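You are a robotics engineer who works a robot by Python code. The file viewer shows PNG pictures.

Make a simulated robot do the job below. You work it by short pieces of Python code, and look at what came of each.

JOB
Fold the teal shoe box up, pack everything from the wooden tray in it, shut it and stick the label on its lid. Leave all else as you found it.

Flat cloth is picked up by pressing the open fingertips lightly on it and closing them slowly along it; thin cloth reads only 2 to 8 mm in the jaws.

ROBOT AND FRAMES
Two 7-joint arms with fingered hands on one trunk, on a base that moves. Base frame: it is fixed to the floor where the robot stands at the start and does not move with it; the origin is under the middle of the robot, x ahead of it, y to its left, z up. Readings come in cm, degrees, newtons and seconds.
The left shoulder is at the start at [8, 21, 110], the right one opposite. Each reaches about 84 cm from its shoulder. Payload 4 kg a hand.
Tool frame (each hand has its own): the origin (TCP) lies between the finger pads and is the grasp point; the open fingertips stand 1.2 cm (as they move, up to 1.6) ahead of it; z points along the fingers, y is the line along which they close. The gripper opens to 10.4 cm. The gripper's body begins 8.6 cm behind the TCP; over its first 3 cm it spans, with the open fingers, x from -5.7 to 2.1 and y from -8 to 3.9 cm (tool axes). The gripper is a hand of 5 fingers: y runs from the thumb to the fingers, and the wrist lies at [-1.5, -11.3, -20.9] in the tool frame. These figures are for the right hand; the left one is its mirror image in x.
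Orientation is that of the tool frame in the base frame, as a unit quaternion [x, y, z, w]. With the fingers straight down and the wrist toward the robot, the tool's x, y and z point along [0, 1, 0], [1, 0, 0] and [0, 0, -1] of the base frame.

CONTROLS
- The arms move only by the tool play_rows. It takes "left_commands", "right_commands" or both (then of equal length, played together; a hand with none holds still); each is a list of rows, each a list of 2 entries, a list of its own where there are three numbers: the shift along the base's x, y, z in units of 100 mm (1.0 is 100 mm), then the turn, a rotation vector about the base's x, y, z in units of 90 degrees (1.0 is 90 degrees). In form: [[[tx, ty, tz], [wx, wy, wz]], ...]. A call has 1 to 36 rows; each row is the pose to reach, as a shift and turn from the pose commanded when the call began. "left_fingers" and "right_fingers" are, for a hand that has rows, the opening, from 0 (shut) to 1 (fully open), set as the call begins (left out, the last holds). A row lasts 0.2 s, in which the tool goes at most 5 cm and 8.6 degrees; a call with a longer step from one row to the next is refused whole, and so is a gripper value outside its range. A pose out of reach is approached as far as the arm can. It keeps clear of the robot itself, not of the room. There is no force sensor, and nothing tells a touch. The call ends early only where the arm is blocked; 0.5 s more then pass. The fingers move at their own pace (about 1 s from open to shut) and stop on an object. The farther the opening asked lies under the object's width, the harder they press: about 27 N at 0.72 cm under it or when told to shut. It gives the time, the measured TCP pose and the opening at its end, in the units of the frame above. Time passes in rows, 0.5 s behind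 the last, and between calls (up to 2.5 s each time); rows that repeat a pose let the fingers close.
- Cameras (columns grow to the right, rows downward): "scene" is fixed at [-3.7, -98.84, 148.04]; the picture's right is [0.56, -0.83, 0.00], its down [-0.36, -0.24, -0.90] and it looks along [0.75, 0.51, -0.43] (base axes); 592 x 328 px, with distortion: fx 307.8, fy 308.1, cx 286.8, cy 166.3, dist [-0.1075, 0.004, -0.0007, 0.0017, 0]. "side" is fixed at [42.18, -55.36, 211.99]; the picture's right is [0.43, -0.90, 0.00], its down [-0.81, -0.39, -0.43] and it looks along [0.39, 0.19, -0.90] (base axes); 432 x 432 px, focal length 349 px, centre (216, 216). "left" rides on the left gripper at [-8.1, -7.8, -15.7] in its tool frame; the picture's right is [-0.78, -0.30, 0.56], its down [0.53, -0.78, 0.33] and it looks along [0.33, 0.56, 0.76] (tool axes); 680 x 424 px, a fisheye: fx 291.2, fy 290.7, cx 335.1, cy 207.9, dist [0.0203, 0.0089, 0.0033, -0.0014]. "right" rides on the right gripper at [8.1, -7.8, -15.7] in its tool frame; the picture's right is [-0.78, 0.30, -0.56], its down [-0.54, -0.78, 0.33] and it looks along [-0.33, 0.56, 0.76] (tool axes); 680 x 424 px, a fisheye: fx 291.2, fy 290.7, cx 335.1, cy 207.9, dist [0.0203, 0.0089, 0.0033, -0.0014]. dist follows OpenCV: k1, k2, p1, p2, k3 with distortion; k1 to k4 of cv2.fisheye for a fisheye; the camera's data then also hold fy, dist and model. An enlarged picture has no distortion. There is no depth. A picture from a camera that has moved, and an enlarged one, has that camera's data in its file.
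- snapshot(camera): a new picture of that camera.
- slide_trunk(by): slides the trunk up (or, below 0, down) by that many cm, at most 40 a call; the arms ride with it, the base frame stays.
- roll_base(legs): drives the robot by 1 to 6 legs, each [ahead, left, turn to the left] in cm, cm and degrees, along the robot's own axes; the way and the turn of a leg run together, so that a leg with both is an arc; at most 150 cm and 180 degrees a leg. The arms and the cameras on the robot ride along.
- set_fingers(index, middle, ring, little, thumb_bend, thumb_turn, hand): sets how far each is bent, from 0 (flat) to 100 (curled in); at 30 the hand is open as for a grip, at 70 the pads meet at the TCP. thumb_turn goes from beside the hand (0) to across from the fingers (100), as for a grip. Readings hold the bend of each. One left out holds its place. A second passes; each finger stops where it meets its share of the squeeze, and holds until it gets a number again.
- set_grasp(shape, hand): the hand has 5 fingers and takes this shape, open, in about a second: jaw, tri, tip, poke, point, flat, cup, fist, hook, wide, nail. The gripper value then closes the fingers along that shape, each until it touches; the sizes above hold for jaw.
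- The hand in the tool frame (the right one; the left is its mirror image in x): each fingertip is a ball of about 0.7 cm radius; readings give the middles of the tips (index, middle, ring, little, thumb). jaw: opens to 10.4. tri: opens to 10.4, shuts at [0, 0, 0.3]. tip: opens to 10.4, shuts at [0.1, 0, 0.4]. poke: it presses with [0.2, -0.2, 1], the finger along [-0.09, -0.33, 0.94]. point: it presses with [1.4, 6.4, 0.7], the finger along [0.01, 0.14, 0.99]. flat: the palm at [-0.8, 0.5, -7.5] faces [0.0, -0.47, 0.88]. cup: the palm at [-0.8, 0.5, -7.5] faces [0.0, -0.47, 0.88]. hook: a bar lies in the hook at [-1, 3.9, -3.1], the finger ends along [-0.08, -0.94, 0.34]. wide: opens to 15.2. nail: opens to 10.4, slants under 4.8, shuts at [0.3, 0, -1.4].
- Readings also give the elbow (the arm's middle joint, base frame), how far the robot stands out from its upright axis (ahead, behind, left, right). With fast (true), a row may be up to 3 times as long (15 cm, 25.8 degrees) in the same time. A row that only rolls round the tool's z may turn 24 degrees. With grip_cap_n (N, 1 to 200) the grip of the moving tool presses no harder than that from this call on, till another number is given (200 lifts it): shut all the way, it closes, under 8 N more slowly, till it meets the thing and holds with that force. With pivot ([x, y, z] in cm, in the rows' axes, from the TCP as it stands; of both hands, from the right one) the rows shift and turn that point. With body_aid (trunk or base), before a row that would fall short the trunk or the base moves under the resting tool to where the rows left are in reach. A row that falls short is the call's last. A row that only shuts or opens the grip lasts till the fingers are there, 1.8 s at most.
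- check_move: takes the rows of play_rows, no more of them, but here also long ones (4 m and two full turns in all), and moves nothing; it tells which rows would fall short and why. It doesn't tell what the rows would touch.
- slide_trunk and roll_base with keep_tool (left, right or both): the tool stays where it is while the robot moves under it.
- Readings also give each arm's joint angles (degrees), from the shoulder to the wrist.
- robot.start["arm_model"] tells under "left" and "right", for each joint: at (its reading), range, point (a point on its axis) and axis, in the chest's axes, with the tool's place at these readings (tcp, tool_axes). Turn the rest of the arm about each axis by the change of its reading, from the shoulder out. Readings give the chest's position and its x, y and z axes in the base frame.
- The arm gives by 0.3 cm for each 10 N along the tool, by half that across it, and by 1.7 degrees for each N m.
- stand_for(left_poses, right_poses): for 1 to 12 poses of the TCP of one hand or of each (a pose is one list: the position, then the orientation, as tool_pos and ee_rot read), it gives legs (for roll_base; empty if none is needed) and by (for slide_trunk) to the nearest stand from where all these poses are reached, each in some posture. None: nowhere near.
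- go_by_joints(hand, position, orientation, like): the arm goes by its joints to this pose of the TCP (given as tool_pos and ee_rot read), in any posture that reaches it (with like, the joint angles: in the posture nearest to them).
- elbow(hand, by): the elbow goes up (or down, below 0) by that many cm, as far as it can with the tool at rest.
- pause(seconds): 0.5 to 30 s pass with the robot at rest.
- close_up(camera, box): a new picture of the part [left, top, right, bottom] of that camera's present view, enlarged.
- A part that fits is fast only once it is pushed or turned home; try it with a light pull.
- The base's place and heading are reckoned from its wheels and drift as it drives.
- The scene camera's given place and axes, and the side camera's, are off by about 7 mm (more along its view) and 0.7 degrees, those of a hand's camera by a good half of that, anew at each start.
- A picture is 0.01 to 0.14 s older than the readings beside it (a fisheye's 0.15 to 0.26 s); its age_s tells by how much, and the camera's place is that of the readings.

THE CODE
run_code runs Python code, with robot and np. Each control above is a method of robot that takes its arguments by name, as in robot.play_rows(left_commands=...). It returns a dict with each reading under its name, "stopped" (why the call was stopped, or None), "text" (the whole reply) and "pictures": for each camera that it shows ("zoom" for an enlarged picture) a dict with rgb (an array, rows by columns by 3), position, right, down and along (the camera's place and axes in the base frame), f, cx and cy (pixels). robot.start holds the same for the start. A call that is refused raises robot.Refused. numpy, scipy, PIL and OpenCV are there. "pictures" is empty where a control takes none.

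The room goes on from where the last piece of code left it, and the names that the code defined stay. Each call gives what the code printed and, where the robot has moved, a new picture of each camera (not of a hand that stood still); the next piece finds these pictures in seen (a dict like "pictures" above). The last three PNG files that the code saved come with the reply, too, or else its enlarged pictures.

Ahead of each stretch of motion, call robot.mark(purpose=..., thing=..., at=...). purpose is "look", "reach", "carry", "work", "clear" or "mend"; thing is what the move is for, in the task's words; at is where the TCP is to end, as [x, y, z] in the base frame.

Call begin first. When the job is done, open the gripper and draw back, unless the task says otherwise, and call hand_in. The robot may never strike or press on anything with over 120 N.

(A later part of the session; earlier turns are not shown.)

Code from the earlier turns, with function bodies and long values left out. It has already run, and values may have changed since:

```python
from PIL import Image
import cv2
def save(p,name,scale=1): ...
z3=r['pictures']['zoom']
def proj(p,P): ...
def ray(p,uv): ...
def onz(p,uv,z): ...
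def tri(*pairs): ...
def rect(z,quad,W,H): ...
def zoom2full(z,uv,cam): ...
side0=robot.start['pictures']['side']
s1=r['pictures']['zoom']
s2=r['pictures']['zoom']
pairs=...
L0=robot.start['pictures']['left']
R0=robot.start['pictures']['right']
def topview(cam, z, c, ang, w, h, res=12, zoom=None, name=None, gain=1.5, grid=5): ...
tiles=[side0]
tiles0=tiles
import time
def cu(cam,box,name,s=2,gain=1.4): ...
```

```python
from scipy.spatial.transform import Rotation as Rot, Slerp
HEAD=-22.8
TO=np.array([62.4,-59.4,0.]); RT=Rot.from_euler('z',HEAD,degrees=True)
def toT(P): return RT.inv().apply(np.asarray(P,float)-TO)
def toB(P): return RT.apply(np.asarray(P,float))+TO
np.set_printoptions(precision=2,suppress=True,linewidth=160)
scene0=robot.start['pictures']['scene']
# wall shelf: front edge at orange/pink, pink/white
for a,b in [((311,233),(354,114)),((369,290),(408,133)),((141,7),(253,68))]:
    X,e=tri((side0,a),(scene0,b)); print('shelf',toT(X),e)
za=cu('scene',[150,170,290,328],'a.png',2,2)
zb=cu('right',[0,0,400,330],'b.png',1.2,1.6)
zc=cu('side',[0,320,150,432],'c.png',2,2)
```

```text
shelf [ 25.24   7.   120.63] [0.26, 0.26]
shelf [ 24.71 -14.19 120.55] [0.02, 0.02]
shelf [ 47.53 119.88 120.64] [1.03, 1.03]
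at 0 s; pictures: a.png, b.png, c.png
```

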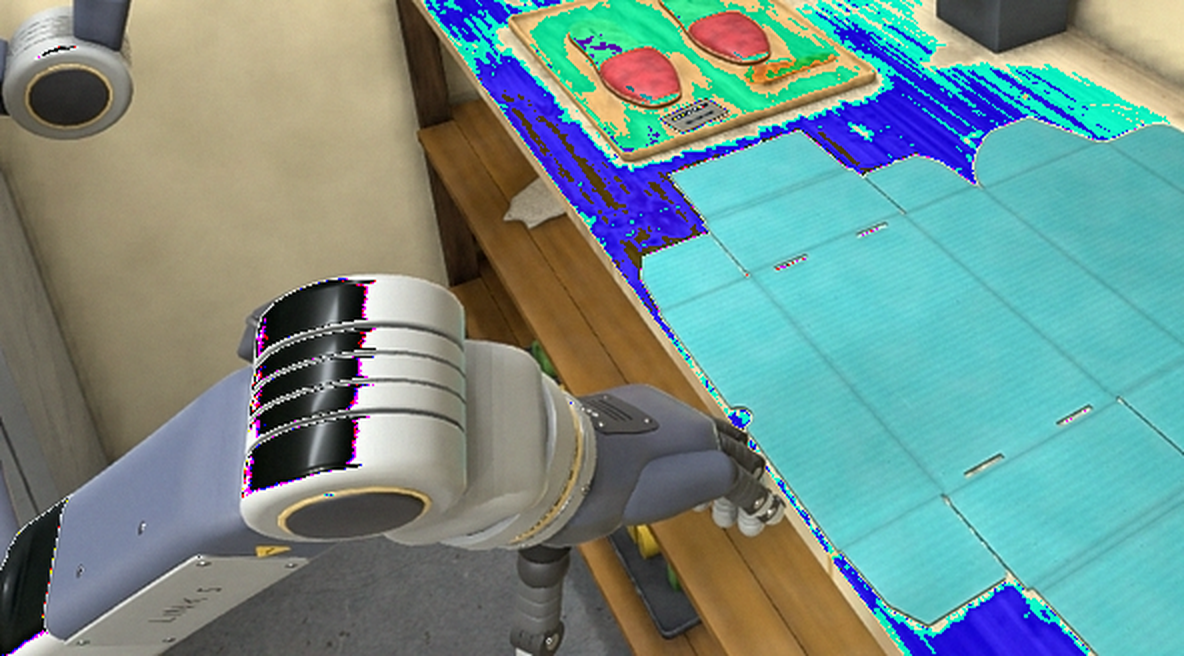

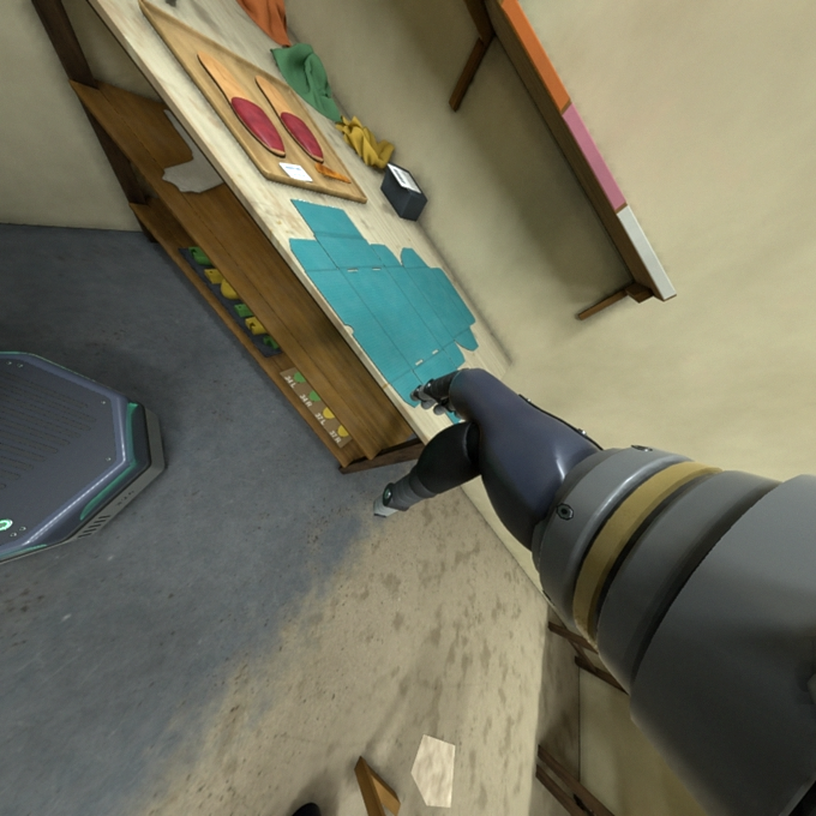

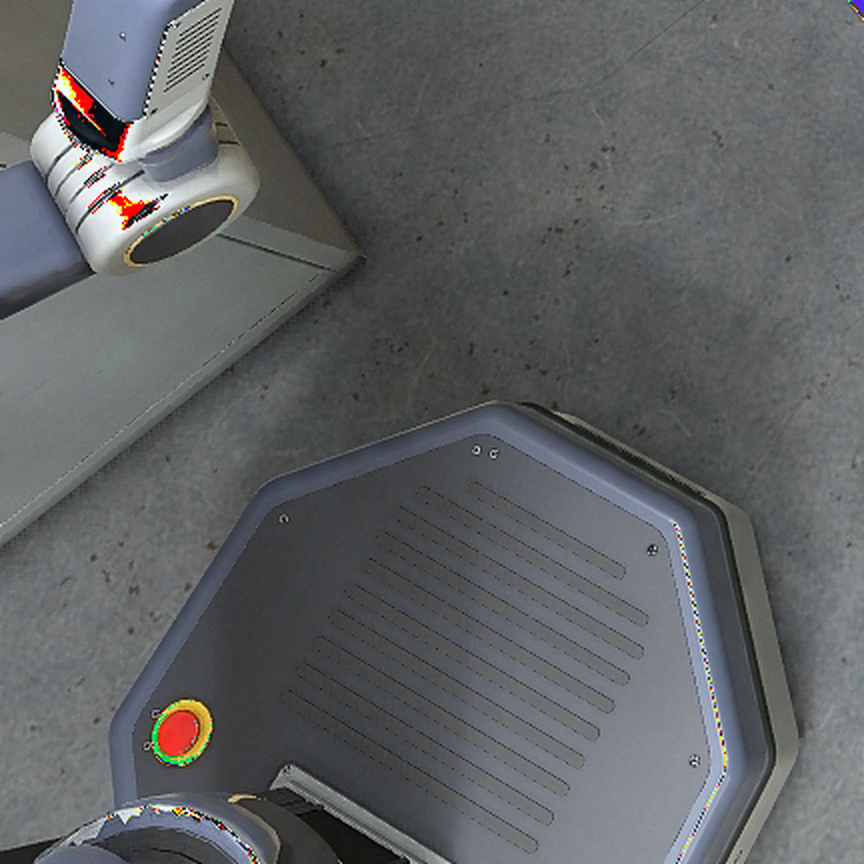

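```python
def cu(cam,box,name,s=2,gain=1.4):
    z=robot.close_up(camera=cam,box=[int(b) for b in box])['pictures']['zoom']
    if name:
        im=Image.fromarray(np.clip(np.asarray(z['rgb']).astype(float)*gain,0,255).astype(np.uint8)); im=im.resize((int(im.width*s),int(im.height*s)),Image.LANCZOS); im.save(name)
    return z
for uv in [(360,757),(435,770),(550,625),(540,748),(343,470),(160,450)]:
    print(uv,toT(onz(zb,np.array(uv)/1.2,0)[0]))
print('base front',onz(side0,zoom2full(zc,np.array([[500,403],[720,500],[755,520]])/2,side0),20))
AM=robot.start['arm_model']
def fk(h,q,full=False):
    m=AM[h]; Rm=np.eye(3); t=np.zeros(3); pts=[]; axs=[]
    for i in range(7):
        a=np.array(m['axis'][i]); a=a/np.linalg.norm(a); p=np.array(m['point'][i])
        pts.append(Rm@p+t); axs.append(Rm@a)
        th=np.radians(q[i]-m['at'][i]); K=np.array([[0,-a[2],a[1]],[a[2],0,-a[0]],[-a[1],a[0],0]]); Ri=np.eye(3)+np.sin(th)*K+(1-np.cos(th))*K@K
        t=Rm@(p-Ri@p)+t; Rm=Rm@Ri
    tcp=Rm@np.array(m['tcp'])+t; Rt=Rm@np.array(m['tool_axes']).T
    return (tcp,Rt,np.array(pts),np.array(axs)) if full else (tcp,Rt)
for h in ['left','right']:
    tcp,Rt,pts,axs=fk(h,AM[h]['at'],True); print(h,(pts-tcp)@Rt, axs[6]@Rt, axs[5]@Rt)
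    print(np.linalg.norm(pts[3]-pts[1]),np.linalg.norm(pts[5]-pts[3]))
    print(max(np.linalg.norm(fk(h,[0,0,0,a,0,0,0],True)[2][5]-pts[1]) for a in range(2,147)), [round(np.linalg.norm(fk(h,[0,0,0,a,0,0,0],True)[2][5]-pts[1]),1) for a in (2,30,60,90,120,147)])
print(fk('right',[0,0,0,2,0,0,0],True))
# hand side profile: left hand seen by scene cam, laid on the plane tool x = -0.3
zb2=cu('scene',[110,95,185,175],None)
Rl=Rot.from_quat(robot.start['left_ee_rot']); pl=np.array(robot.start['left_tool_pos'])
res=36; W,H=1080,1080
jj,ii=np.meshgrid(np.arange(W),np.arange(H)); Pt=np.stack([np.full(jj.shape,-0.3),jj/res-19,ii/res-27],-1).reshape(-1,3)
uv=proj(zb2,Rl.apply(Pt)+pl).reshape(H,W,2).astype(np.float32)
im=np.clip(cv2.remap(np.asarray(zb2['rgb']).astype(np.uint8),uv[...,0],uv[...,1],cv2.INTER_CUBIC)*1.5,0,255).astype(np.uint8)
for y in range(-18,11,2):
    for z in range(-26,3,2): cv2.circle(im,(int((y+19)*res),int((z+27)*res)),2,(255,255,0) if y and z else (255,0,0),-1)
Image.fromarray(im).save('a.png')
```

```text
(360, 757) [ -76.59 -121.92    0.  ]
(435, 770) [ -64.96 -162.62    0.  ]
(550, 625) [  32.56 -242.83    0.  ]
(540, 748) [ -28.6  -242.25    0.  ]
(343, 470) [-13.86 -32.72   0.  ]
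(160, 450) [-59.77  20.5    0.  ]
base front [[ 26.6   10.81  20.  ]
 [ 28.34 -11.12  20.  ]
 [ 28.3  -14.73  20.  ]]
left [[ 21.22 -48.68 -14.23]
 [ 21.23 -48.68  -7.23]
 [ 17.64 -41.05  -4.07]
 [  9.67 -23.85   5.18]
 [  7.52 -20.89  -3.92]
 [  1.51 -11.35 -20.91]
 [  1.5   -7.13 -15.32]] [ 0.  -0.6 -0.8] [-0.95 -0.26  0.19]
30.06466031738925 30.064306078803817
59.91636262693432 [np.float64(59.9), np.float64(56.9), np.float64(50.0), np.float64(39.6), np.float64(26.5), np.float64(13.2)]
right [[ 45.07 -14.92 -19.06]
 [ 45.08 -14.92 -12.06]
 [ 36.75 -16.27  -8.9 ]
 [ 18.09 -20.1    0.15]
 [ 12.79 -16.93  -7.47]
 [ -1.5  -11.35 -20.92]
 [ -1.5   -7.14 -15.33]] [0.  0.6 0.8] [-0.66 -0.6   0.45]
30.071253715134656 30.0644141802231
59.92309376186373 [np.float64(59.9), np.float64(56.9), np.float64(50.0), np.float64(39.6), np.float64(26.5), np.float64(13.2)]
(array([  6.3 , -19.44, -83.5 ]), array([[-0.  ,  0.82, -0.57],
       [ 1.  , -0.  , -0.  ],
       [-0.  , -0.57, -0.82]]), array([[  7.77, -20.76,   7.07],
       [  7.78, -20.77,   0.07],
       [  7.79, -20.79,  -8.94],
       [  5.84, -20.83, -29.94],
       [  8.19, -20.85, -39.45],
       [  8.95, -20.89, -59.84],
       [  9.21, -20.91, -66.84]]), array([[ 0.  , -0.  , -1.  ],
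       [-0.  , -1.  ,  0.  ],
       [ 0.  , -0.  , -1.  ],
       [ 0.  , -1.  ,  0.  ],
       [ 0.04, -0.  , -1.  ],
       [ 0.  , -1.  ,  0.  ],
       [ 0.04, -0.  , -1.  ]]))
at 0 s; pictures: a.png
```

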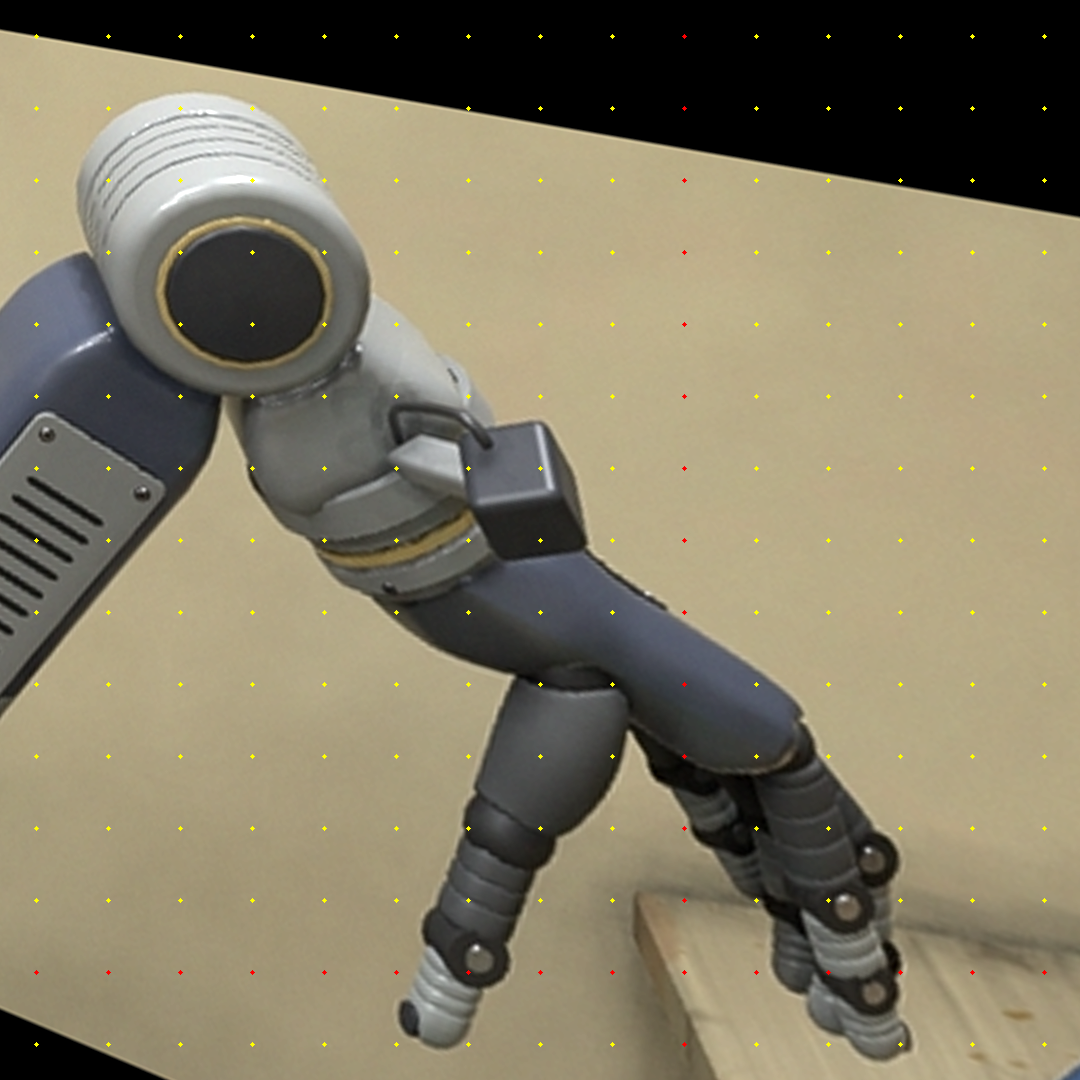

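```python
def Rz(a): return Rot.from_euler('z',a,degrees=True)
R_DOWN=Rot.from_matrix(np.array([[0,1,0],[1,0,0],[0,0,-1.]]).T)
def ori(yaw=0,pitch=0,roll=0):
    # table frame. pitch>0: tool z swings from down toward forward. roll about the forward axis (before pitch is applied to the hand)
    return Rz(yaw)*Rot.from_euler('x',roll,degrees=True)*Rot.from_euler('y',-pitch,degrees=True)*R_DOWN
def ik(h,p,Rm,q0,it=150,null=True):
    rng=np.array(AM[h]['range']); q=np.array(q0,float); mid=rng.mean(1); half=(rng[:,1]-rng[:,0])/2
    for k in range(it):
        tcp,Rt,pts,axs=fk(h,q,True)
        e=np.r_[(p-tcp)/30,Rot.from_matrix(Rm@Rt.T).as_rotvec()]
        J=np.r_[np.cross(axs,tcp-pts).T/30,axs.T]
        Ji=J.T@np.linalg.inv(J@J.T+1e-3*np.eye(6)); dq=Ji@e
        if null and k<it-15: dq+=(np.eye(7)-np.linalg.pinv(J)@J)@(-0.15*((q-mid)/half)**5)
        n=np.abs(dq).max()
        if n>0.3: dq*=0.3/n
        q=np.clip(q+np.degrees(dq),rng[:,0],rng[:,1])
    return q,np.linalg.norm(e[:3])*30,np.degrees(np.linalg.norm(e[3:])),np.minimum(q-rng[:,0],rng[:,1]-q).min(),pts
ftip=np.array([-1.1,10.6,-1.9])
def tp(pt,R,off): return np.array(pt,float)-R.apply(off),R
keys={'R underlid':('right',)+tp((1,-10,81.5),ori(65,8),ftip),
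'R lid over':('right',)+tp((-12,-10,91),ori(90,8),ftip),
'R front':('right',)+tp((-26,-5,78.5),ori(55,28),ftip),
'R side':('right',)+tp((-18,-24,78.5),ori(55,28),ftip),
'R roll':('right',np.array([-12,-14,85.]),ori(90,0)),
'L hold':('left',np.array([-16,4,81.]),ori(-20,0)),
'L hold0':('left',np.array([-3.5,4,81.]),ori(-20,0)),
'L seesaw':('left',np.array([-16.5,4,81.]),Rot.from_euler('y',-25,degrees=True)*ori(-20,0)),
'L slipper':('left',np.array([11,56,82.]),ori(0,0)),
'L horn':('left',np.array([13,43,82.]),ori(-90,0)),
'L label':('left',np.array([33,38,89.]),ori(0,55)),
'R dust':('right',np.array([-4,-18,98.]),ori(70,40))}
for su,sz in [(-50,120),(-55,120),(-55,128),(-60,122)]:
    print('stand',su,sz)
    for k,(h,p,R) in keys.items():
        q,e1,e2,mg,pts=ik(h,p-np.array([su,0,sz]),R.as_matrix(),[-25,40,0,80,0,-60,0] if h=='left' else [-25,40,0,80,0,-60,0])
        print('  %-11s'%k,np.round(q),round(e1,1),round(e2,1),'margin',round(mg),'elbow',np.round(pts[3]+[su,0,sz]))
```

```text
stand -50 120
  R underlid  [ 37.  16. -23.  84.  50. -89. -76.] 0.0 0.0 margin 26 elbow [-37. -25.  91.]
  R lid over  [ 79.  56. -90.  99.  99. -80. -73.] 0.0 0.0 margin 28 elbow [-39. -45. 103.]
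  R front     [  10.  -46.   16.   99.   86.  -72. -121.] 0.0 0.0 margin 20 elbow [-65. -16. 101.]
  R side      [  22.    1.   52.   76.   52. -115. -121.] 0.6 1.6 margin 0 elbow [-42. -19.  90.]
  R roll      [ 66.  47. -87. 101.  79. -81. -59.] 0.0 0.0 margin 34 elbow [-35. -41.  99.]
  L hold      [-29. -12.  -7. 119. -11. -72.  15.] 0.0 0.0 margin 28 elbow [-49.  25.  91.]
  L hold0     [-24.  10.   1.  99.  -2. -72.   2.] 0.0 0.0 margin 43 elbow [-39.  20.  90.]
  L seesaw    [-34. -29. -13. 117. -52. -41.  45.] 0.0 0.0 margin 30 elbow [-56.  31.  95.]
  L slipper   [ 37.  62.  17.  23.  14. -59. -54.] 0.0 0.0 margin 21 elbow [-22.  36. 104.]
  L horn      [  27.   98.   -9.    2.   41.  -82. -134.] 28.3 42.1 margin 0 elbow [-16.  35. 122.]
  L label     [  28.   67.   64.    2.   89.  -34. -164.] 7.4 8.3 margin 0 elbow [-17.  30. 106.]
  R dust      [ 64.  32. -48.  91. 100. -87. -67.] 0.0 0.0 margin 28 elbow [-37. -35.  94.]
stand -55 120
  R underlid  [ 37.  26. -30.  73.  56. -82. -74.] 0.0 0.0 margin 33 elbow [-38. -29.  92.]
  R lid over  [ 68.  56. -83.  88.  99. -82. -75.] 0.0 0.0 margin 33 elbow [-40. -44. 103.]
  R front     [   2.  -39.   16.   98.   85.  -65. -112.] 0.0 0.0 margin 27 elbow [-68. -20.  98.]
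  R side      [  48.    4.   17.   73.   56. -110. -116.] 0.0 0.0 margin 5 elbow [-47. -21.  90.]
  R roll      [ 56.  51. -81.  90.  84. -79. -62.] 0.0 0.0 margin 36 elbow [-36. -41. 101.]
  L hold      [-27.  -3.  -2. 112.  -6. -73.   9.] 0.0 0.0 margin 35 elbow [-50.  23.  90.]
  L hold0     [-21.  18.   2.  89.  -0. -71.  -1.] 0.0 0.0 margin 44 elbow [-40.  18.  91.]
  L seesaw    [-30. -21.  -9. 113. -39. -39.  32.] 0.0 0.0 margin 34 elbow [-58.  28.  93.]
  L slipper   [ 40.  83.  17.   2.  14. -39. -56.] 6.2 7.1 margin 0 elbow [-24.  39. 111.]
  L horn      [  24.  105.   -8.    2.   41.  -78. -135.] 34.6 49.8 margin 0 elbow [-20.  34. 125.]
  L label     [  32.   69.   69.    2.   95.  -31. -172.] 25.0 26.5 margin 0 elbow [-22.  34. 108.]
  R dust      [ 54.  39. -43.  80. 101. -84. -70.] 0.0 0.0 margin 31 elbow [-38. -36.  96.]
stand -55 128
  R underlid  [ 26.  24. -15.  58.  52. -75. -88.] 0.0 0.0 margin 40 elbow [-38. -26. 100.]
  R lid over  [ 67.  42. -78.  79.  85. -85. -85.] 0.0 0.0 margin 30 elbow [-41. -40. 105.]
  R front     [   3.  -31.   15.   78.   88.  -65. -126.] 0.0 0.0 margin 35 elbow [-64. -20. 103.]
  R side      [  57.    9.    9.   51.   52. -100. -130.] 0.0 0.0 margin 15 elbow [-45. -23.  98.]
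  R roll      [ 48.  28. -60.  81.  61. -88. -78.] 0.0 0.0 margin 27 elbow [-39. -32. 101.]
  L hold      [-27.  -7.  -2. 100.  -7. -56.  11.] 0.0 0.0 margin 47 elbow [-52.  24.  98.]
  L hold0     [-21.  15.   2.  78.   0. -56.  -1.] 0.0 0.0 margin 59 elbow [-42.  19.  98.]
  L seesaw    [-22. -21. -13.  97. -54. -26.  48.] 0.0 0.0 margin 45 elbow [-59.  26. 101.]
  L slipper   [ 42.  80.  19.   2.  17. -29. -63.] 17.1 19.4 margin 0 elbow [-25.  40. 119.]
  L horn      [  24.  100.   -7.    2.   42.  -71. -140.] 36.6 49.9 margin 0 elbow [-20.  34. 130.]
  L label     [  4.  59. -80.   2.  38.  53.  51.] 19.1 22.5 margin 0 elbow [-23.  29. 112.]
  R dust      [ 51.  32. -40.  71.  96. -85. -83.] 0.0 0.0 margin 30 elbow [-39. -33. 102.]
stand -60 122
  R underlid  [ 27.  35. -24.  56.  57. -77. -79.] 0.0 0.0 margin 38 elbow [-39. -29.  96.]
  R lid over  [ 57.  55. -76.  74.  97. -83. -80.] 0.0 0.0 margin 32 elbow [-41. -42. 104.]
  R front     [  -7.  -30.   18.   91.   85.  -61. -109.] 0.0 0.0 margin 36 elbow [-69. -22.  97.]
  R side      [  56.   10.   -1.   63.   60. -100. -115.] 0.0 0.0 margin 15 elbow [-51. -23.  92.]
  R roll      [ 45.  50. -72.  76.  82. -80. -69.] 0.0 0.0 margin 35 elbow [-37. -38. 103.]
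  L hold      [-25.   4.   1. 101.  -3. -69.   5.] 0.0 0.0 margin 46 elbow [-52.  21.  92.]
  L hold0     [-19.  26.   2.  75.   1. -64.  -4.] 0.0 0.0 margin 51 elbow [-42.  17.  94.]
  L seesaw    [-27. -13.  -6. 104. -31. -35.  25.] 0.0 0.0 margin 43 elbow [-60.  25.  93.]
  L slipper   [ 39.  89.  16.   2.  15. -30. -55.] 19.7 22.4 margin 0 elbow [-29.  39. 117.]
  L horn      [  22.  109.   -7.    2.   42.  -73. -137.] 41.0 56.7 margin 0 elbow [-25.  33. 129.]
  L label     [ -2.  66. -82.   2.  33.  53.  60.] 33.4 38.9 margin 0 elbow [-25.  25. 109.]
  R dust      [ 43.  43. -36.  65.  99. -83. -77.] 0.0 0.0 margin 32 elbow [-39. -35.  99.]
at 0 s; pictures: none, as the robot has not moved
```

```python
LOG=[]
def st(r,quiet=False):
    global S
    S=r; LOG.append({k:v for k,v in r.items() if k not in('pictures','text')})
    if not quiet:
        print('t',r['time'],'stopped:',r['stopped'])
        for h in ['left','right']:
            print(' ',h,'T',toT(r[h+'_tool_pos']),'open',r[h+'_opening'],r[h+'_shape'],'q',np.round(r[h+'_joint angles']).astype(int),'elb',np.round(toT(r[h+'_elbow'])))
    return r
robot.mark(purpose='reach',thing='teal shoe box',at=[63,-60,119])
st(robot.slide_trunk(by=16))
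r=st(robot.roll_base(legs=[[18.2,-35.15,-22.8]])); print(r['text'])
```

```text
t 2.5 stopped: None
  left T [-27.91  52.19 118.62] open 10.37 jaw q [ -25   69   -4   77  -14 -113   18] elb [-54.  52. 114.]
  right T [-33.39 -21.62 113.69] open 10.33 jaw q [  99   70  -24   68   68 -111  -49] elb [-59. -13. 114.]
t 5.7 stopped: None
  left T [  1.29   0.5  118.74] open 10.37 jaw q [ -25   70   -4   77  -14 -113   18] elb [-23.  10. 114.]
  right T [-31.45 -65.8  113.76] open 10.33 jaw q [  99   70  -24   68   68 -111  -49] elb [-52. -48. 114.]
time: 5.7
left_tool_pos: [63.78, -59.44, 118.74]
left_ee_rot: [0.829, 0.56, 0.0, -0.002]
left_opening: 10.37
left_shape: jaw
left_bend: [30.0, 30.0, 30.0, 30.0, 30.0, 97.0]
left_fingertips: [[-0.63, 5.79, 0.25], [1.03, 5.91, 0.48], [2.77, 5.93, -0.09], [4.24, 5.69, -1.91], [0.01, -5.91, 0.18]]
left_joint angles: [-25.3, 69.6, -3.8, 77.2, -13.8, -112.7, 18.5]
left_elbow: [45.34, -41.41, 113.73]
right_tool_pos: [7.91, -107.87, 113.76]
right_ee_rot: [0.829, 0.559, 0.0, -0.001]
right_opening: 10.33
right_shape: jaw
right_bend: [30.0, 30.0, 30.0, 30.0, 30.0, 97.0]
right_fingertips: [[0.65, 5.87, 0.24], [-1.06, 5.82, 0.42], [-2.83, 5.9, 0.05], [-4.23, 5.69, -1.9], [0.0, -5.93, 0.19]]
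right_joint angles: [99.2, 69.7, -24.3, 67.8, 67.9, -111.3, -48.7]
right_elbow: [-4.45, -83.15, 113.94]
trunk travel left (down, up): [-63.5, 20.5]
robot x, y, heading: [11.17, -37.96, -22.0]
stands out: [64.5, 27.0, 29.3, 72.9]
chest position: [11.35, -38.04, 125.91]
chest axes: [[0.9269, -0.3752, -0.002], [0.3752, 0.9269, 0.0024], [0.0009, -0.003, 1.0]]
at 6 s; pictures: scene, right, left, side
```

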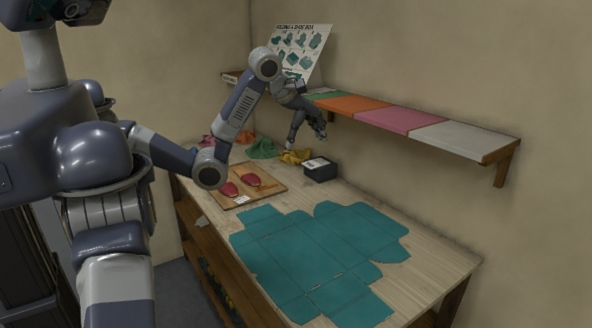

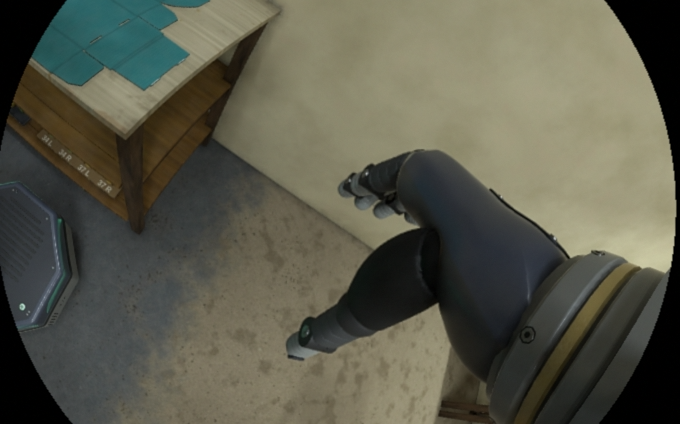

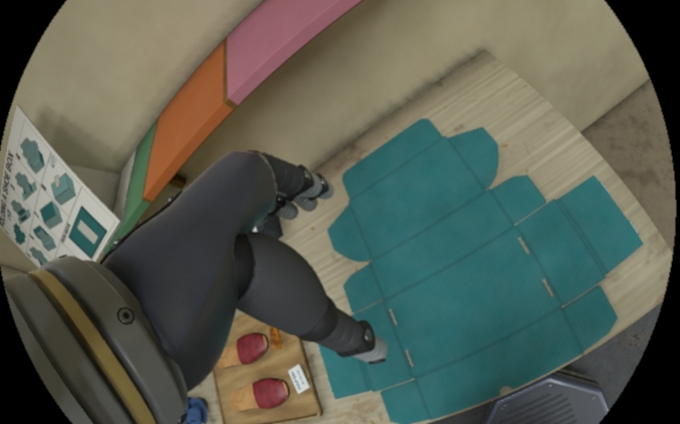

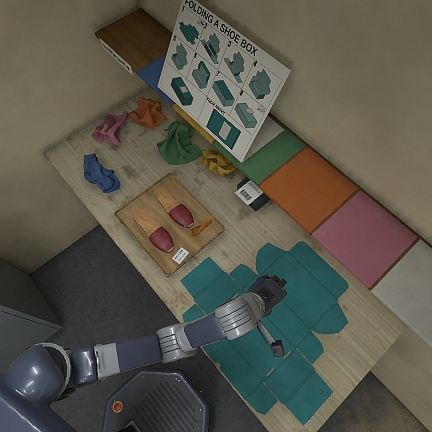

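```python
def rectify(p,z,c,w,h,res):
    W,H=int(w*res),int(h*res); jj,ii=np.meshgrid(np.arange(W),np.arange(H))
    P=toB(np.stack([c[0]+(H/2-ii)/res,c[1]-(jj-W/2)/res,np.full(jj.shape,float(z))],-1).reshape(-1,3))
    uv=proj(p,P).reshape(H,W,2).astype(np.float32); rgb=np.asarray(p['rgb']).astype(np.uint8)
    front=((P-np.array(p['position']))@np.array(p['along'])).reshape(H,W)>0
    m=(uv[...,0]>1)&(uv[...,0]<rgb.shape[1]-2)&(uv[...,1]>1)&(uv[...,1]<rgb.shape[0]-2)&front
    return cv2.remap(rgb,uv[...,0],uv[...,1],cv2.INTER_CUBIC),m
def feat(im):
    im=im.astype(np.float32); s=im.sum(-1)+20
    return cv2.GaussianBlur((im[...,0]/s),(0,0),1.0)
px=[(274,482),(274,705),(410,472),(410,716),(432,372),(432,817),(469,834),(550,531),(550,658),(958,532),(958,659),(753,835),(1234,486),(1233,708),(1099,474),(1098,718),(1076,817),(1038,836),(1078,373),(1068,161),(1068,243),(443,159),(443,241),(557,115),(954,115)]
FP=np.array([toT(np.array([62.4,-59.4,80.3])+Rz(-22.7).apply([(600-y)/15,(750-x)/15,0])) for x,y in px])
def best_tile(P):
    b=None
    for t in tiles0[1:]:
        uv=proj(t,toB(P))[0]; d=np.abs(uv-216).max()
        if b is None or d<b[0]: b=(d,t)
    return b[1]
REF=[]; OBS=[]
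for i,P in enumerate(FP):
    t=best_tile(P); im,m=rectify(t,80.3,P,4,4,20); REF.append(feat(im))
    OBS.append(dict(cam='side',Rt=Rot.identity(),o=np.array(t['position']),d=ray(t,proj(t,toB(P)))[0],id=i,s=0.0004))
def around(cam,P,size):
    full=robot.snapshot(camera=cam)['pictures'][cam] if not isinstance(cam,dict) else cam
    return full
def zoom_at(cam,full,PB,half):
    uv=proj(full,PB)[0]; Hh,Ww=full['rgb'].shape[:2]
    if not(8<uv[0]<Ww-8 and 8<uv[1]<Hh-8): return None
    hw=half; hh=half*Hh/Ww if cam=='scene' else half
    x0=np.clip(uv[0]-hw,0,Ww-2*hw); y0=np.clip(uv[1]-hh,0,Hh-2*hh)
    return robot.close_up(camera=cam,box=[int(x0),int(y0),int(x0+2*hw),int(y0+2*hh)])['pictures']['zoom']
def collect(cam,ids=None,half=60,thr=0.93,s=0.001):
    full=robot.snapshot(camera=cam)['pictures'][cam]; zs=[]; out=[]
    Rt=Rot.from_quat(S[cam+'_ee_rot']) if cam in('left','right') else Rot.identity()
    for i in (ids or range(len(FP))):
        P=FP[i]; z=None
        for zz in zs:
            im,m=rectify(zz,80.3,P,9,9,20)
            if m.all(): z=zz;break
        if z is None:
            try: z=zoom_at(cam,full,toB(P),half)
            except robot.Refused as e: z=None
            if z is None: continue
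            zs.append(z); im,m=rectify(z,80.3,P,9,9,20)
        c=cv2.matchTemplate(feat(im),REF[i],cv2.TM_CCOEFF_NORMED); _,mx,_,loc=cv2.minMaxLoc(c)
        if mx<thr or not m[loc[1]:loc[1]+80,loc[0]:loc[0]+80].all() or min(loc)==0 or max(loc)==100: continue
        Q=P+np.array([-(loc[1]-50)/20,-(loc[0]-50)/20,0]); d=toB(Q)-z['position']; d/=np.linalg.norm(d)
        out.append(dict(cam=cam,Rt=Rt,o=np.array(z['position']),d=d,id=i,s=s,t=S['time'])); print(cam,i,round(mx,3),(Q-P)[:2],end=' | ')
    print(); return out
t0=time.time()
OBS+=collect('scene',half=50,s=0.0008)
OBS+=collect('left',s=0.002)
OBS+=collect('right',s=0.002)
print(time.time()-t0)
```

```text
scene 0 0.997 [-1.7 -0.3] | scene 1 0.998 [-1.75 -0.35] | scene 2 0.996 [-1.6  -0.25] | scene 3 0.994 [-1.65 -0.25] | scene 4 0.998 [-1.55 -0.2 ] | scene 5 0.998 [-1.55 -0.25] | scene 6 0.96 [-1.6 -0.3] | scene 9 0.983 [-1.   -0.15] | scene 10 0.975 [-1.05 -0.25] | scene 11 0.949 [-1.35 -0.25] | scene 12 0.998 [-0.65 -0.25] | scene 14 0.997 [-0.8 -0.2] | scene 15 0.995 [-0.95 -0.35] | scene 18 0.998 [-0.85 -0.15] | scene 19 0.999 [-0.8  0. ] | scene 20 0.997 [-0.75  0.  ] | scene 21 0.998 [-1.6  -0.15] | scene 22 0.999 [-1.55 -0.15] | scene 23 0.997 [-1.5 -0.1] | scene 24 0.996 [-0.95 -0.05] | 
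left 1 0.999 [-1.85  0.25] | left 3 0.999 [-1.85 -0.1 ] | left 4 0.999 [-1.15 -0.05] | left 7 0.993 [-1.45 -0.35] | left 8 0.99 [-1.7 -0.4] | left 9 0.997 [-1.3 -1.2] | left 10 0.993 [-1.55 -1.25] | left 11 0.973 [-2.   -0.85] | left 12 0.999 [-1.1 -1.8] | left 14 0.975 [-1.15 -1.3 ] | left 15 0.985 [-1.5  -1.45] | left 16 0.993 [-1.8 -1.5] | left 17 0.991 [-1.85 -1.45] | left 18 0.976 [-0.95 -1.35] | left 19 0.97 [-0.5 -1.2] | left 20 0.981 [-0.4 -1.2] | left 21 0.953 [-0.7  -0.15] | left 22 1.0 [-0.85  0.  ] | left 23 0.956 [-0.6  -0.35] | left 24 0.963 [-0.45 -0.85] | 
right 9 0.973 [0.9  2.05] | right 10 0.974 [0.6  2.05] | right 12 0.99 [0.9  1.35] | right 14 0.988 [0.95 1.65] | right 15 0.992 [0.35 1.65] | right 16 0.992 [0.05 1.7 ] | right 17 0.955 [0.   1.75] | right 18 0.992 [1.15 1.7 ] | right 19 0.987 [1.55 1.75] | right 20 0.98 [1.45 1.75] | right 24 0.989 [1.7 2. ] | 
33.666959285736084
at 6 s; pictures: 063_zoom.png, 065_zoom.png, 066_zoom.png
```

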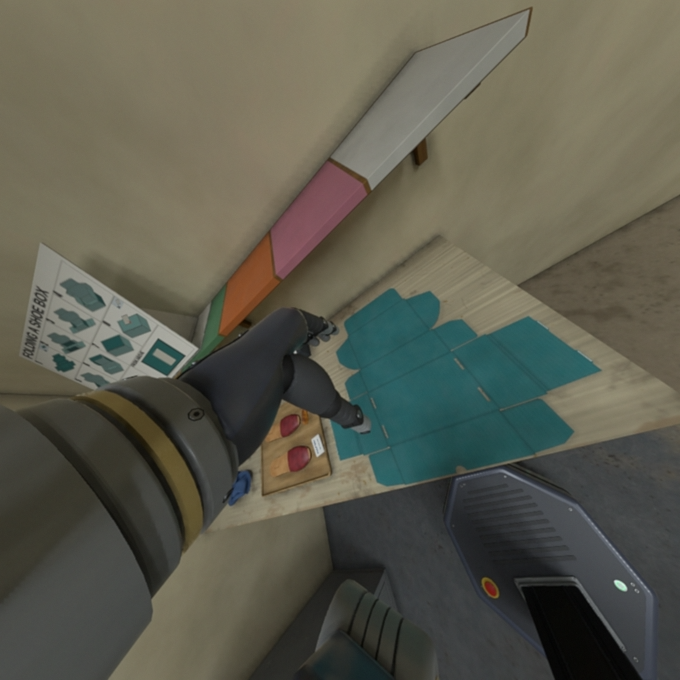

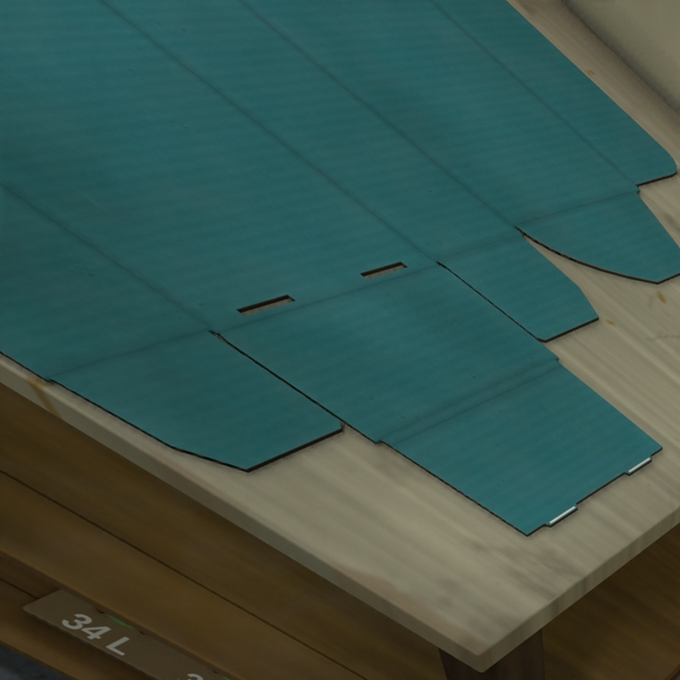

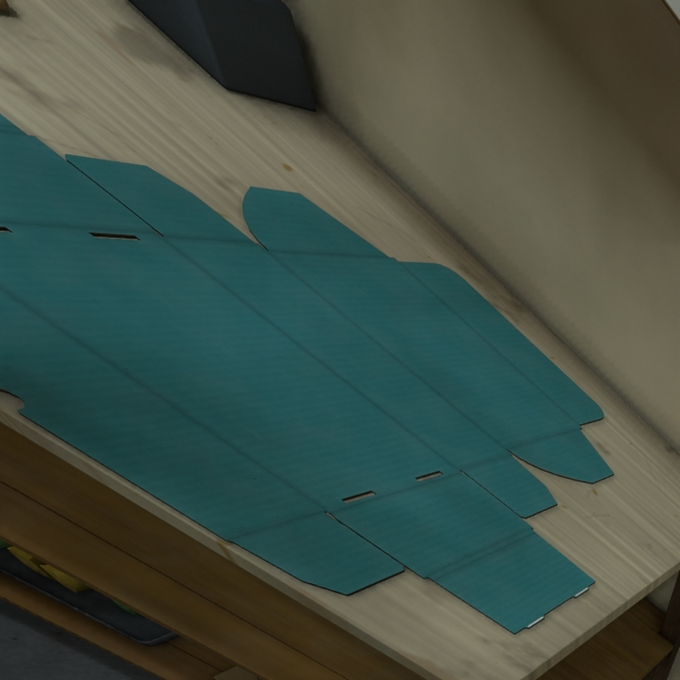

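```python
def tipsB(h,s=None):
    s=s or S; return Rot.from_quat(s[h+'_ee_rot']).apply(np.array(s[h+'_fingertips']))+np.array(s[h+'_tool_pos'])
CAL={c:np.zeros(6) for c in ['side','scene','left','right']}
def fix(z,cam,s=None):
    s=s or S; c=CAL[cam]; Rt=Rot.from_quat(s[cam+'_ee_rot']) if cam in('left','right') else Rot.identity()
    dR=Rt*Rot.from_rotvec(np.radians(c[3:]))*Rt.inv(); q=dict(z)
    q['position']=np.array(z['position'])+Rt.apply(c[:3])
    for k in('right','down','along'): q[k]=dR.apply(np.array(z[k]))
    return q
def tipview(cam,h,idx,half,size=500,corr=False):
    full=robot.snapshot(camera=cam)['pictures'][cam]; T=tipsB(h)
    z=zoom_at(cam,full,T[idx].mean(0),half); zz=fix(z,cam) if corr else z
    c=proj(zz,T[idx].mean(0))[0]; rgb=np.clip((np.asarray(z['rgb'])/255.)**0.7*300,0,255).astype(np.uint8)
    rad=z['f']*0.7/((T[idx[0]]-z['position'])@z['along']); k=size/(rad*(16 if cam in('side','scene') else 9))
    A=np.array([[k,0,size/2-k*c[0]],[0,k,size/2-k*c[1]]]); im=cv2.warpAffine(rgb,A,(size,size),flags=cv2.INTER_CUBIC)
    for i in range(5):
        p=proj(zz,T[i])[0]*k+A[:,2]; rr=k*z['f']*0.7/((T[i]-z['position'])@z['along']); cv2.circle(im,tuple(int(round(a)) for a in p),int(round(rr)),(255,255,0),1); cv2.putText(im,str(i),tuple(int(a) for a in p),0,0.4,(255,0,0),1)
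    return im,(z,A,cam,h,T,Rot.from_quat(S[cam+'_ee_rot']) if cam in('left','right') else Rot.identity())
V=[tipview('scene','left',[4],50),tipview('scene','left',[0],50),tipview('side','left',[0],36),tipview('left','left',[4],60),tipview('left','left',[1],60),tipview('right','right',[4],60),tipview('right','right',[1],60),tipview('side','left',[4],36)]
Image.fromarray(np.vstack([np.hstack([v[0] for v in V[:4]]),np.hstack([v[0] for v in V[4:]])])).save('a.png')
```

```text
at 6 s; pictures: a.png
```

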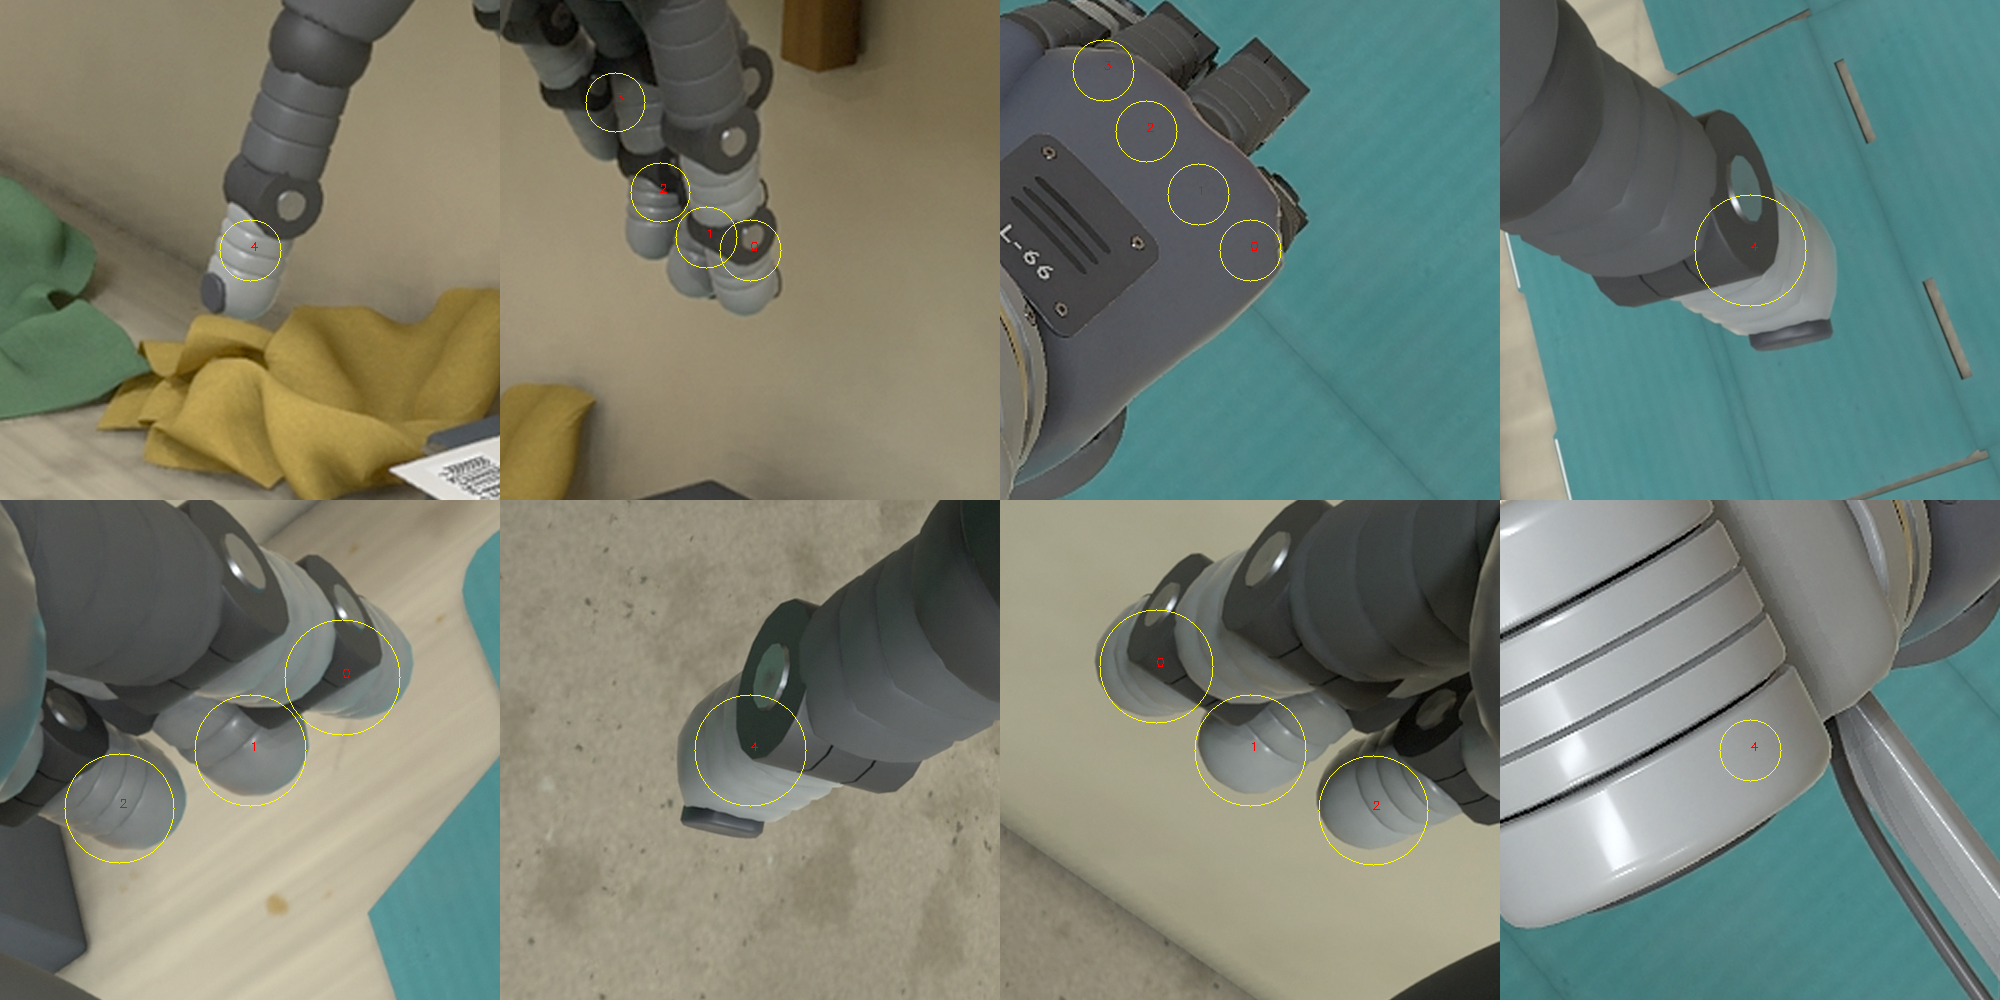

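```python
from scipy.optimize import least_squares
TOBS=[]
def addtip(v,i,xy,s):
    z,A,cam,h,T,Rt=v[1]; uv=(np.array(xy)-A[:,2])/A[0,0]
    TOBS.append(dict(cam=cam,Rt=Rt,o=np.array(z['position']),d=ray(z,uv)[0],X=T[i].copy(),s=s))
addtip(V[0],4,(244,286),0.1);addtip(V[1],0,(245,282),0.1);addtip(V[1],1,(197,266),0.1);addtip(V[1],2,(155,228),0.1)
addtip(V[3],4,(271,262),0.1);addtip(V[4],1,(252,238),0.07);addtip(V[4],0,(354,160),0.07);addtip(V[4],2,(129,292),0.07)
addtip(V[5],4,(244,257),0.1);addtip(V[6],1,(256,236),0.07);addtip(V[6],0,(153,160),0.07);addtip(V[6],2,(375,292),0.07)
CN=['side','scene','left','right']
def BA(zprior=None):
    global ZC,FPT
    def rr(ob,c,X):
        Rt=ob.setdefault('M',ob['Rt'].as_matrix()); o=ob['o']+Rt@c[0]; d=Rt@(c[1]@(Rt.T@ob['d'])); w=X-o; return np.cross(w,d),np.linalg.norm(w)
    def f(x):
        C={n:(x[6*i:6*i+3],Rot.from_rotvec(np.radians(x[6*i+3:6*i+6])).as_matrix()) for i,n in enumerate(CN)}
        X=np.c_[x[25:].reshape(-1,2),np.full(len(FP),x[24])]; r=[]
        for ob in OBS:
            e,n=rr(ob,C[ob['cam']],X[ob['id']]); r.append(e/n/ob['s'])
        for ob in TOBS:
            e,n=rr(ob,C[ob['cam']],ob['X']); r.append(e/ob['s'])
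        r.append(x[:12]/np.tile([.8,.8,.8,.7,.7,.7],2)); r.append(x[12:24]/np.tile([.3,.3,.3,.3,.3,.3],2))
        if zprior: r.append([(x[24]-zprior[0])/zprior[1]])
        return np.concatenate(r)
    x0=np.r_[np.concatenate([CAL[n] for n in CN]),80.3,toB(FP)[:,:2].ravel()]
    s=least_squares(f,x0,loss='soft_l1',f_scale=2)
    sd=np.sqrt(np.diag(np.linalg.inv(s.jac.T@s.jac)))
    for i,n in enumerate(CN): CAL[n]=s.x[6*i:6*i+6]; print(n,CAL[n],sd[6*i:6*i+6])
    ZC=s.x[24]; FPT=toT(np.c_[s.x[25:].reshape(-1,2),np.full(len(FP),ZC)]); print('z card',ZC,sd[24],'rms',np.sqrt(np.mean(s.fun**2)),'xy sd',sd[25+14:25+16])
    print('slots',FPT[7:11,:2].round(2).tolist(),'ends',FPT[[0,1,12,13],:2].round(2).tolist())
BA()
```

```text
side [-0.44 -0.13  0.17 -0.02  0.42  0.2 ] [0.62 0.57 0.36 0.26 0.29 0.17]
scene [ 0.35  0.5  -0.25  0.38 -0.41 -0.32] [0.22 0.29 0.18 0.1  0.11 0.18]
left [ 0.39  0.2   0.34  0.06 -0.02  0.08] [0.09 0.09 0.11 0.16 0.17 0.17]
right [-0.18  0.05  0.29  0.04 -0.14 -0.16] [0.11 0.09 0.12 0.16 0.19 0.12]
z card 82.36054720580562 0.23586116069096752 rms 0.3322325716093225 xy sd [0.22 0.16]
slots [[2.89, 12.44], [-5.43, 12.4], [2.99, -14.33], [-5.34, -14.39]] ends [[6.01, 30.55], [-8.61, 30.51], [6.11, -32.44], [-8.46, -32.47]]
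at 6 s; pictures: none, as the robot has not moved
```

```python
CMD={h:(np.array(S[h+'_tool_pos']),Rot.from_quat(S[h+'_ee_rot'])) for h in('left','right')}
def cur(h): return toT(CMD[h][0]),RT.inv()*CMD[h][1]
def meas(h): return toT(S[h+'_tool_pos']),RT.inv()*Rot.from_quat(S[h+'_ee_rot'])
def tipsT(h): return toT(tipsB(h))
def dense(start,wps,vmax,wmax,blend=0):
    P=np.array([start[0]]+[w[0] for w in wps],float); Rs=Rot.from_quat([start[1].as_quat()]+[w[1].as_quat() for w in wps])
    dur=[max(np.linalg.norm(P[i+1]-P[i])/vmax,np.degrees((Rs[i+1]*Rs[i].inv()).magnitude())/wmax,1e-4) for i in range(len(wps))]
    T=np.r_[0,np.cumsum(dur)]; sl=Slerp(T,Rs)
    def at(s):
        t=min(max(s,0),1)*T[-1]; t=min(t,T[-1]); return np.array([np.interp(t,T,P[:,k]) for k in range(3)]),sl(t)
    return at,T[-1]
def ease(n):
    w=np.ones(n)
    if n>=4: w[0]=w[-1]=0.5
    if n>=8: w[0]=w[-1]=0.35; w[1]=w[-2]=0.7
    return np.cumsum(w)/w.sum(),w.sum()
def plan(left=None,right=None,v=3.5,w=7.5):
    D={h:dense(cur(h),p,v,w) for h,p in(('left',left),('right',right)) if p is not None}
    T=max(d[1] for d in D.values()); n=1
    while ease(n)[1]<T: n+=1
    s=ease(n)[0]; return {h:[d[0](x) for x in s] for h,d in D.items()}
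def rows_of(h,poses):
    p0,R0=CMD[h]; return [[((toB(p)-p0)/10).tolist(),(((RT*R)*R0.inv()).as_rotvec()/(np.pi/2)).tolist()] for p,R in poses]
def chk(left=None,right=None,v=4.5,w=8,**k):
    pl=plan(left,right,v,w); n=len(next(iter(pl.values()))); idx=sorted(set(np.linspace(0,n-1,min(n,36)).round().astype(int)))
    r=robot.check_move(**{h+'_commands':rows_of(h,[p[i] for i in idx]) for h,p in pl.items()}); print(r['text']); return r
def run(pl,lf=None,rf=None,hold=0,quiet=False,**kw):
    pl={h:p+[p[-1]]*hold for h,p in pl.items()}; n=len(next(iter(pl.values())))
    for a in range(0,n,36):
        args={h+'_commands':rows_of(h,p[a:a+36]) for h,p in pl.items()}
        if a==0:
            if lf is not None: args['left_fingers']=lf
            if rf is not None: args['right_fingers']=rf
        r=robot.play_rows(**args,**kw); st(r,True)
        if r['stopped']:
            print('STOPPED',r['text'])
            for h in pl: CMD[h]=(np.array(r[h+'_tool_pos']),Rot.from_quat(r[h+'_ee_rot']))
            return False
        for h,p in pl.items(): q=p[a:a+36][-1]; CMD[h]=(toB(q[0]),RT*q[1])
    if not quiet: rep()
    return True
def rep():
    print('t',S['time'])
    for h in('left','right'):
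        p,R=meas(h); c,Rc=cur(h)
        print(' ',h,p,'err',p-c,np.degrees((R*Rc.inv()).as_rotvec()).round(1),'open',S[h+'_opening'],'bend',np.round(S[h+'_bend']).astype(int),'q',np.round(S[h+'_joint angles']).astype(int),'elb',np.round(toT(S[h+'_elbow'])))
def go(left=None,right=None,v=3.5,w=7.5,**k): return run(plan(left,right,v,w),**k)
Lw=[(np.array([-6.5,3,90.]),ori(-15,0))]; Rw=[(np.array([-14,-36,97.]),ori(60,8))]
chk(Lw,Rw)
```

```text
every row is in reach
left fingertips at the last pose, as now bent (base frame): [[61.7, -58.0, 89.8], [62.9, -56.8, 89.7], [64.0, -55.5, 90.1], [64.7, -54.1, 92.0], [52.9, -50.4, 89.9]]
right fingertips at the last pose, as now bent (base frame): [[39.6, -83.1, 97.6], [40.7, -84.3, 97.6], [41.7, -85.7, 98.0], [42.3, -87.2, 99.8], [30.7, -90.5, 96.1]]
at 6 s; pictures: scene, side
```

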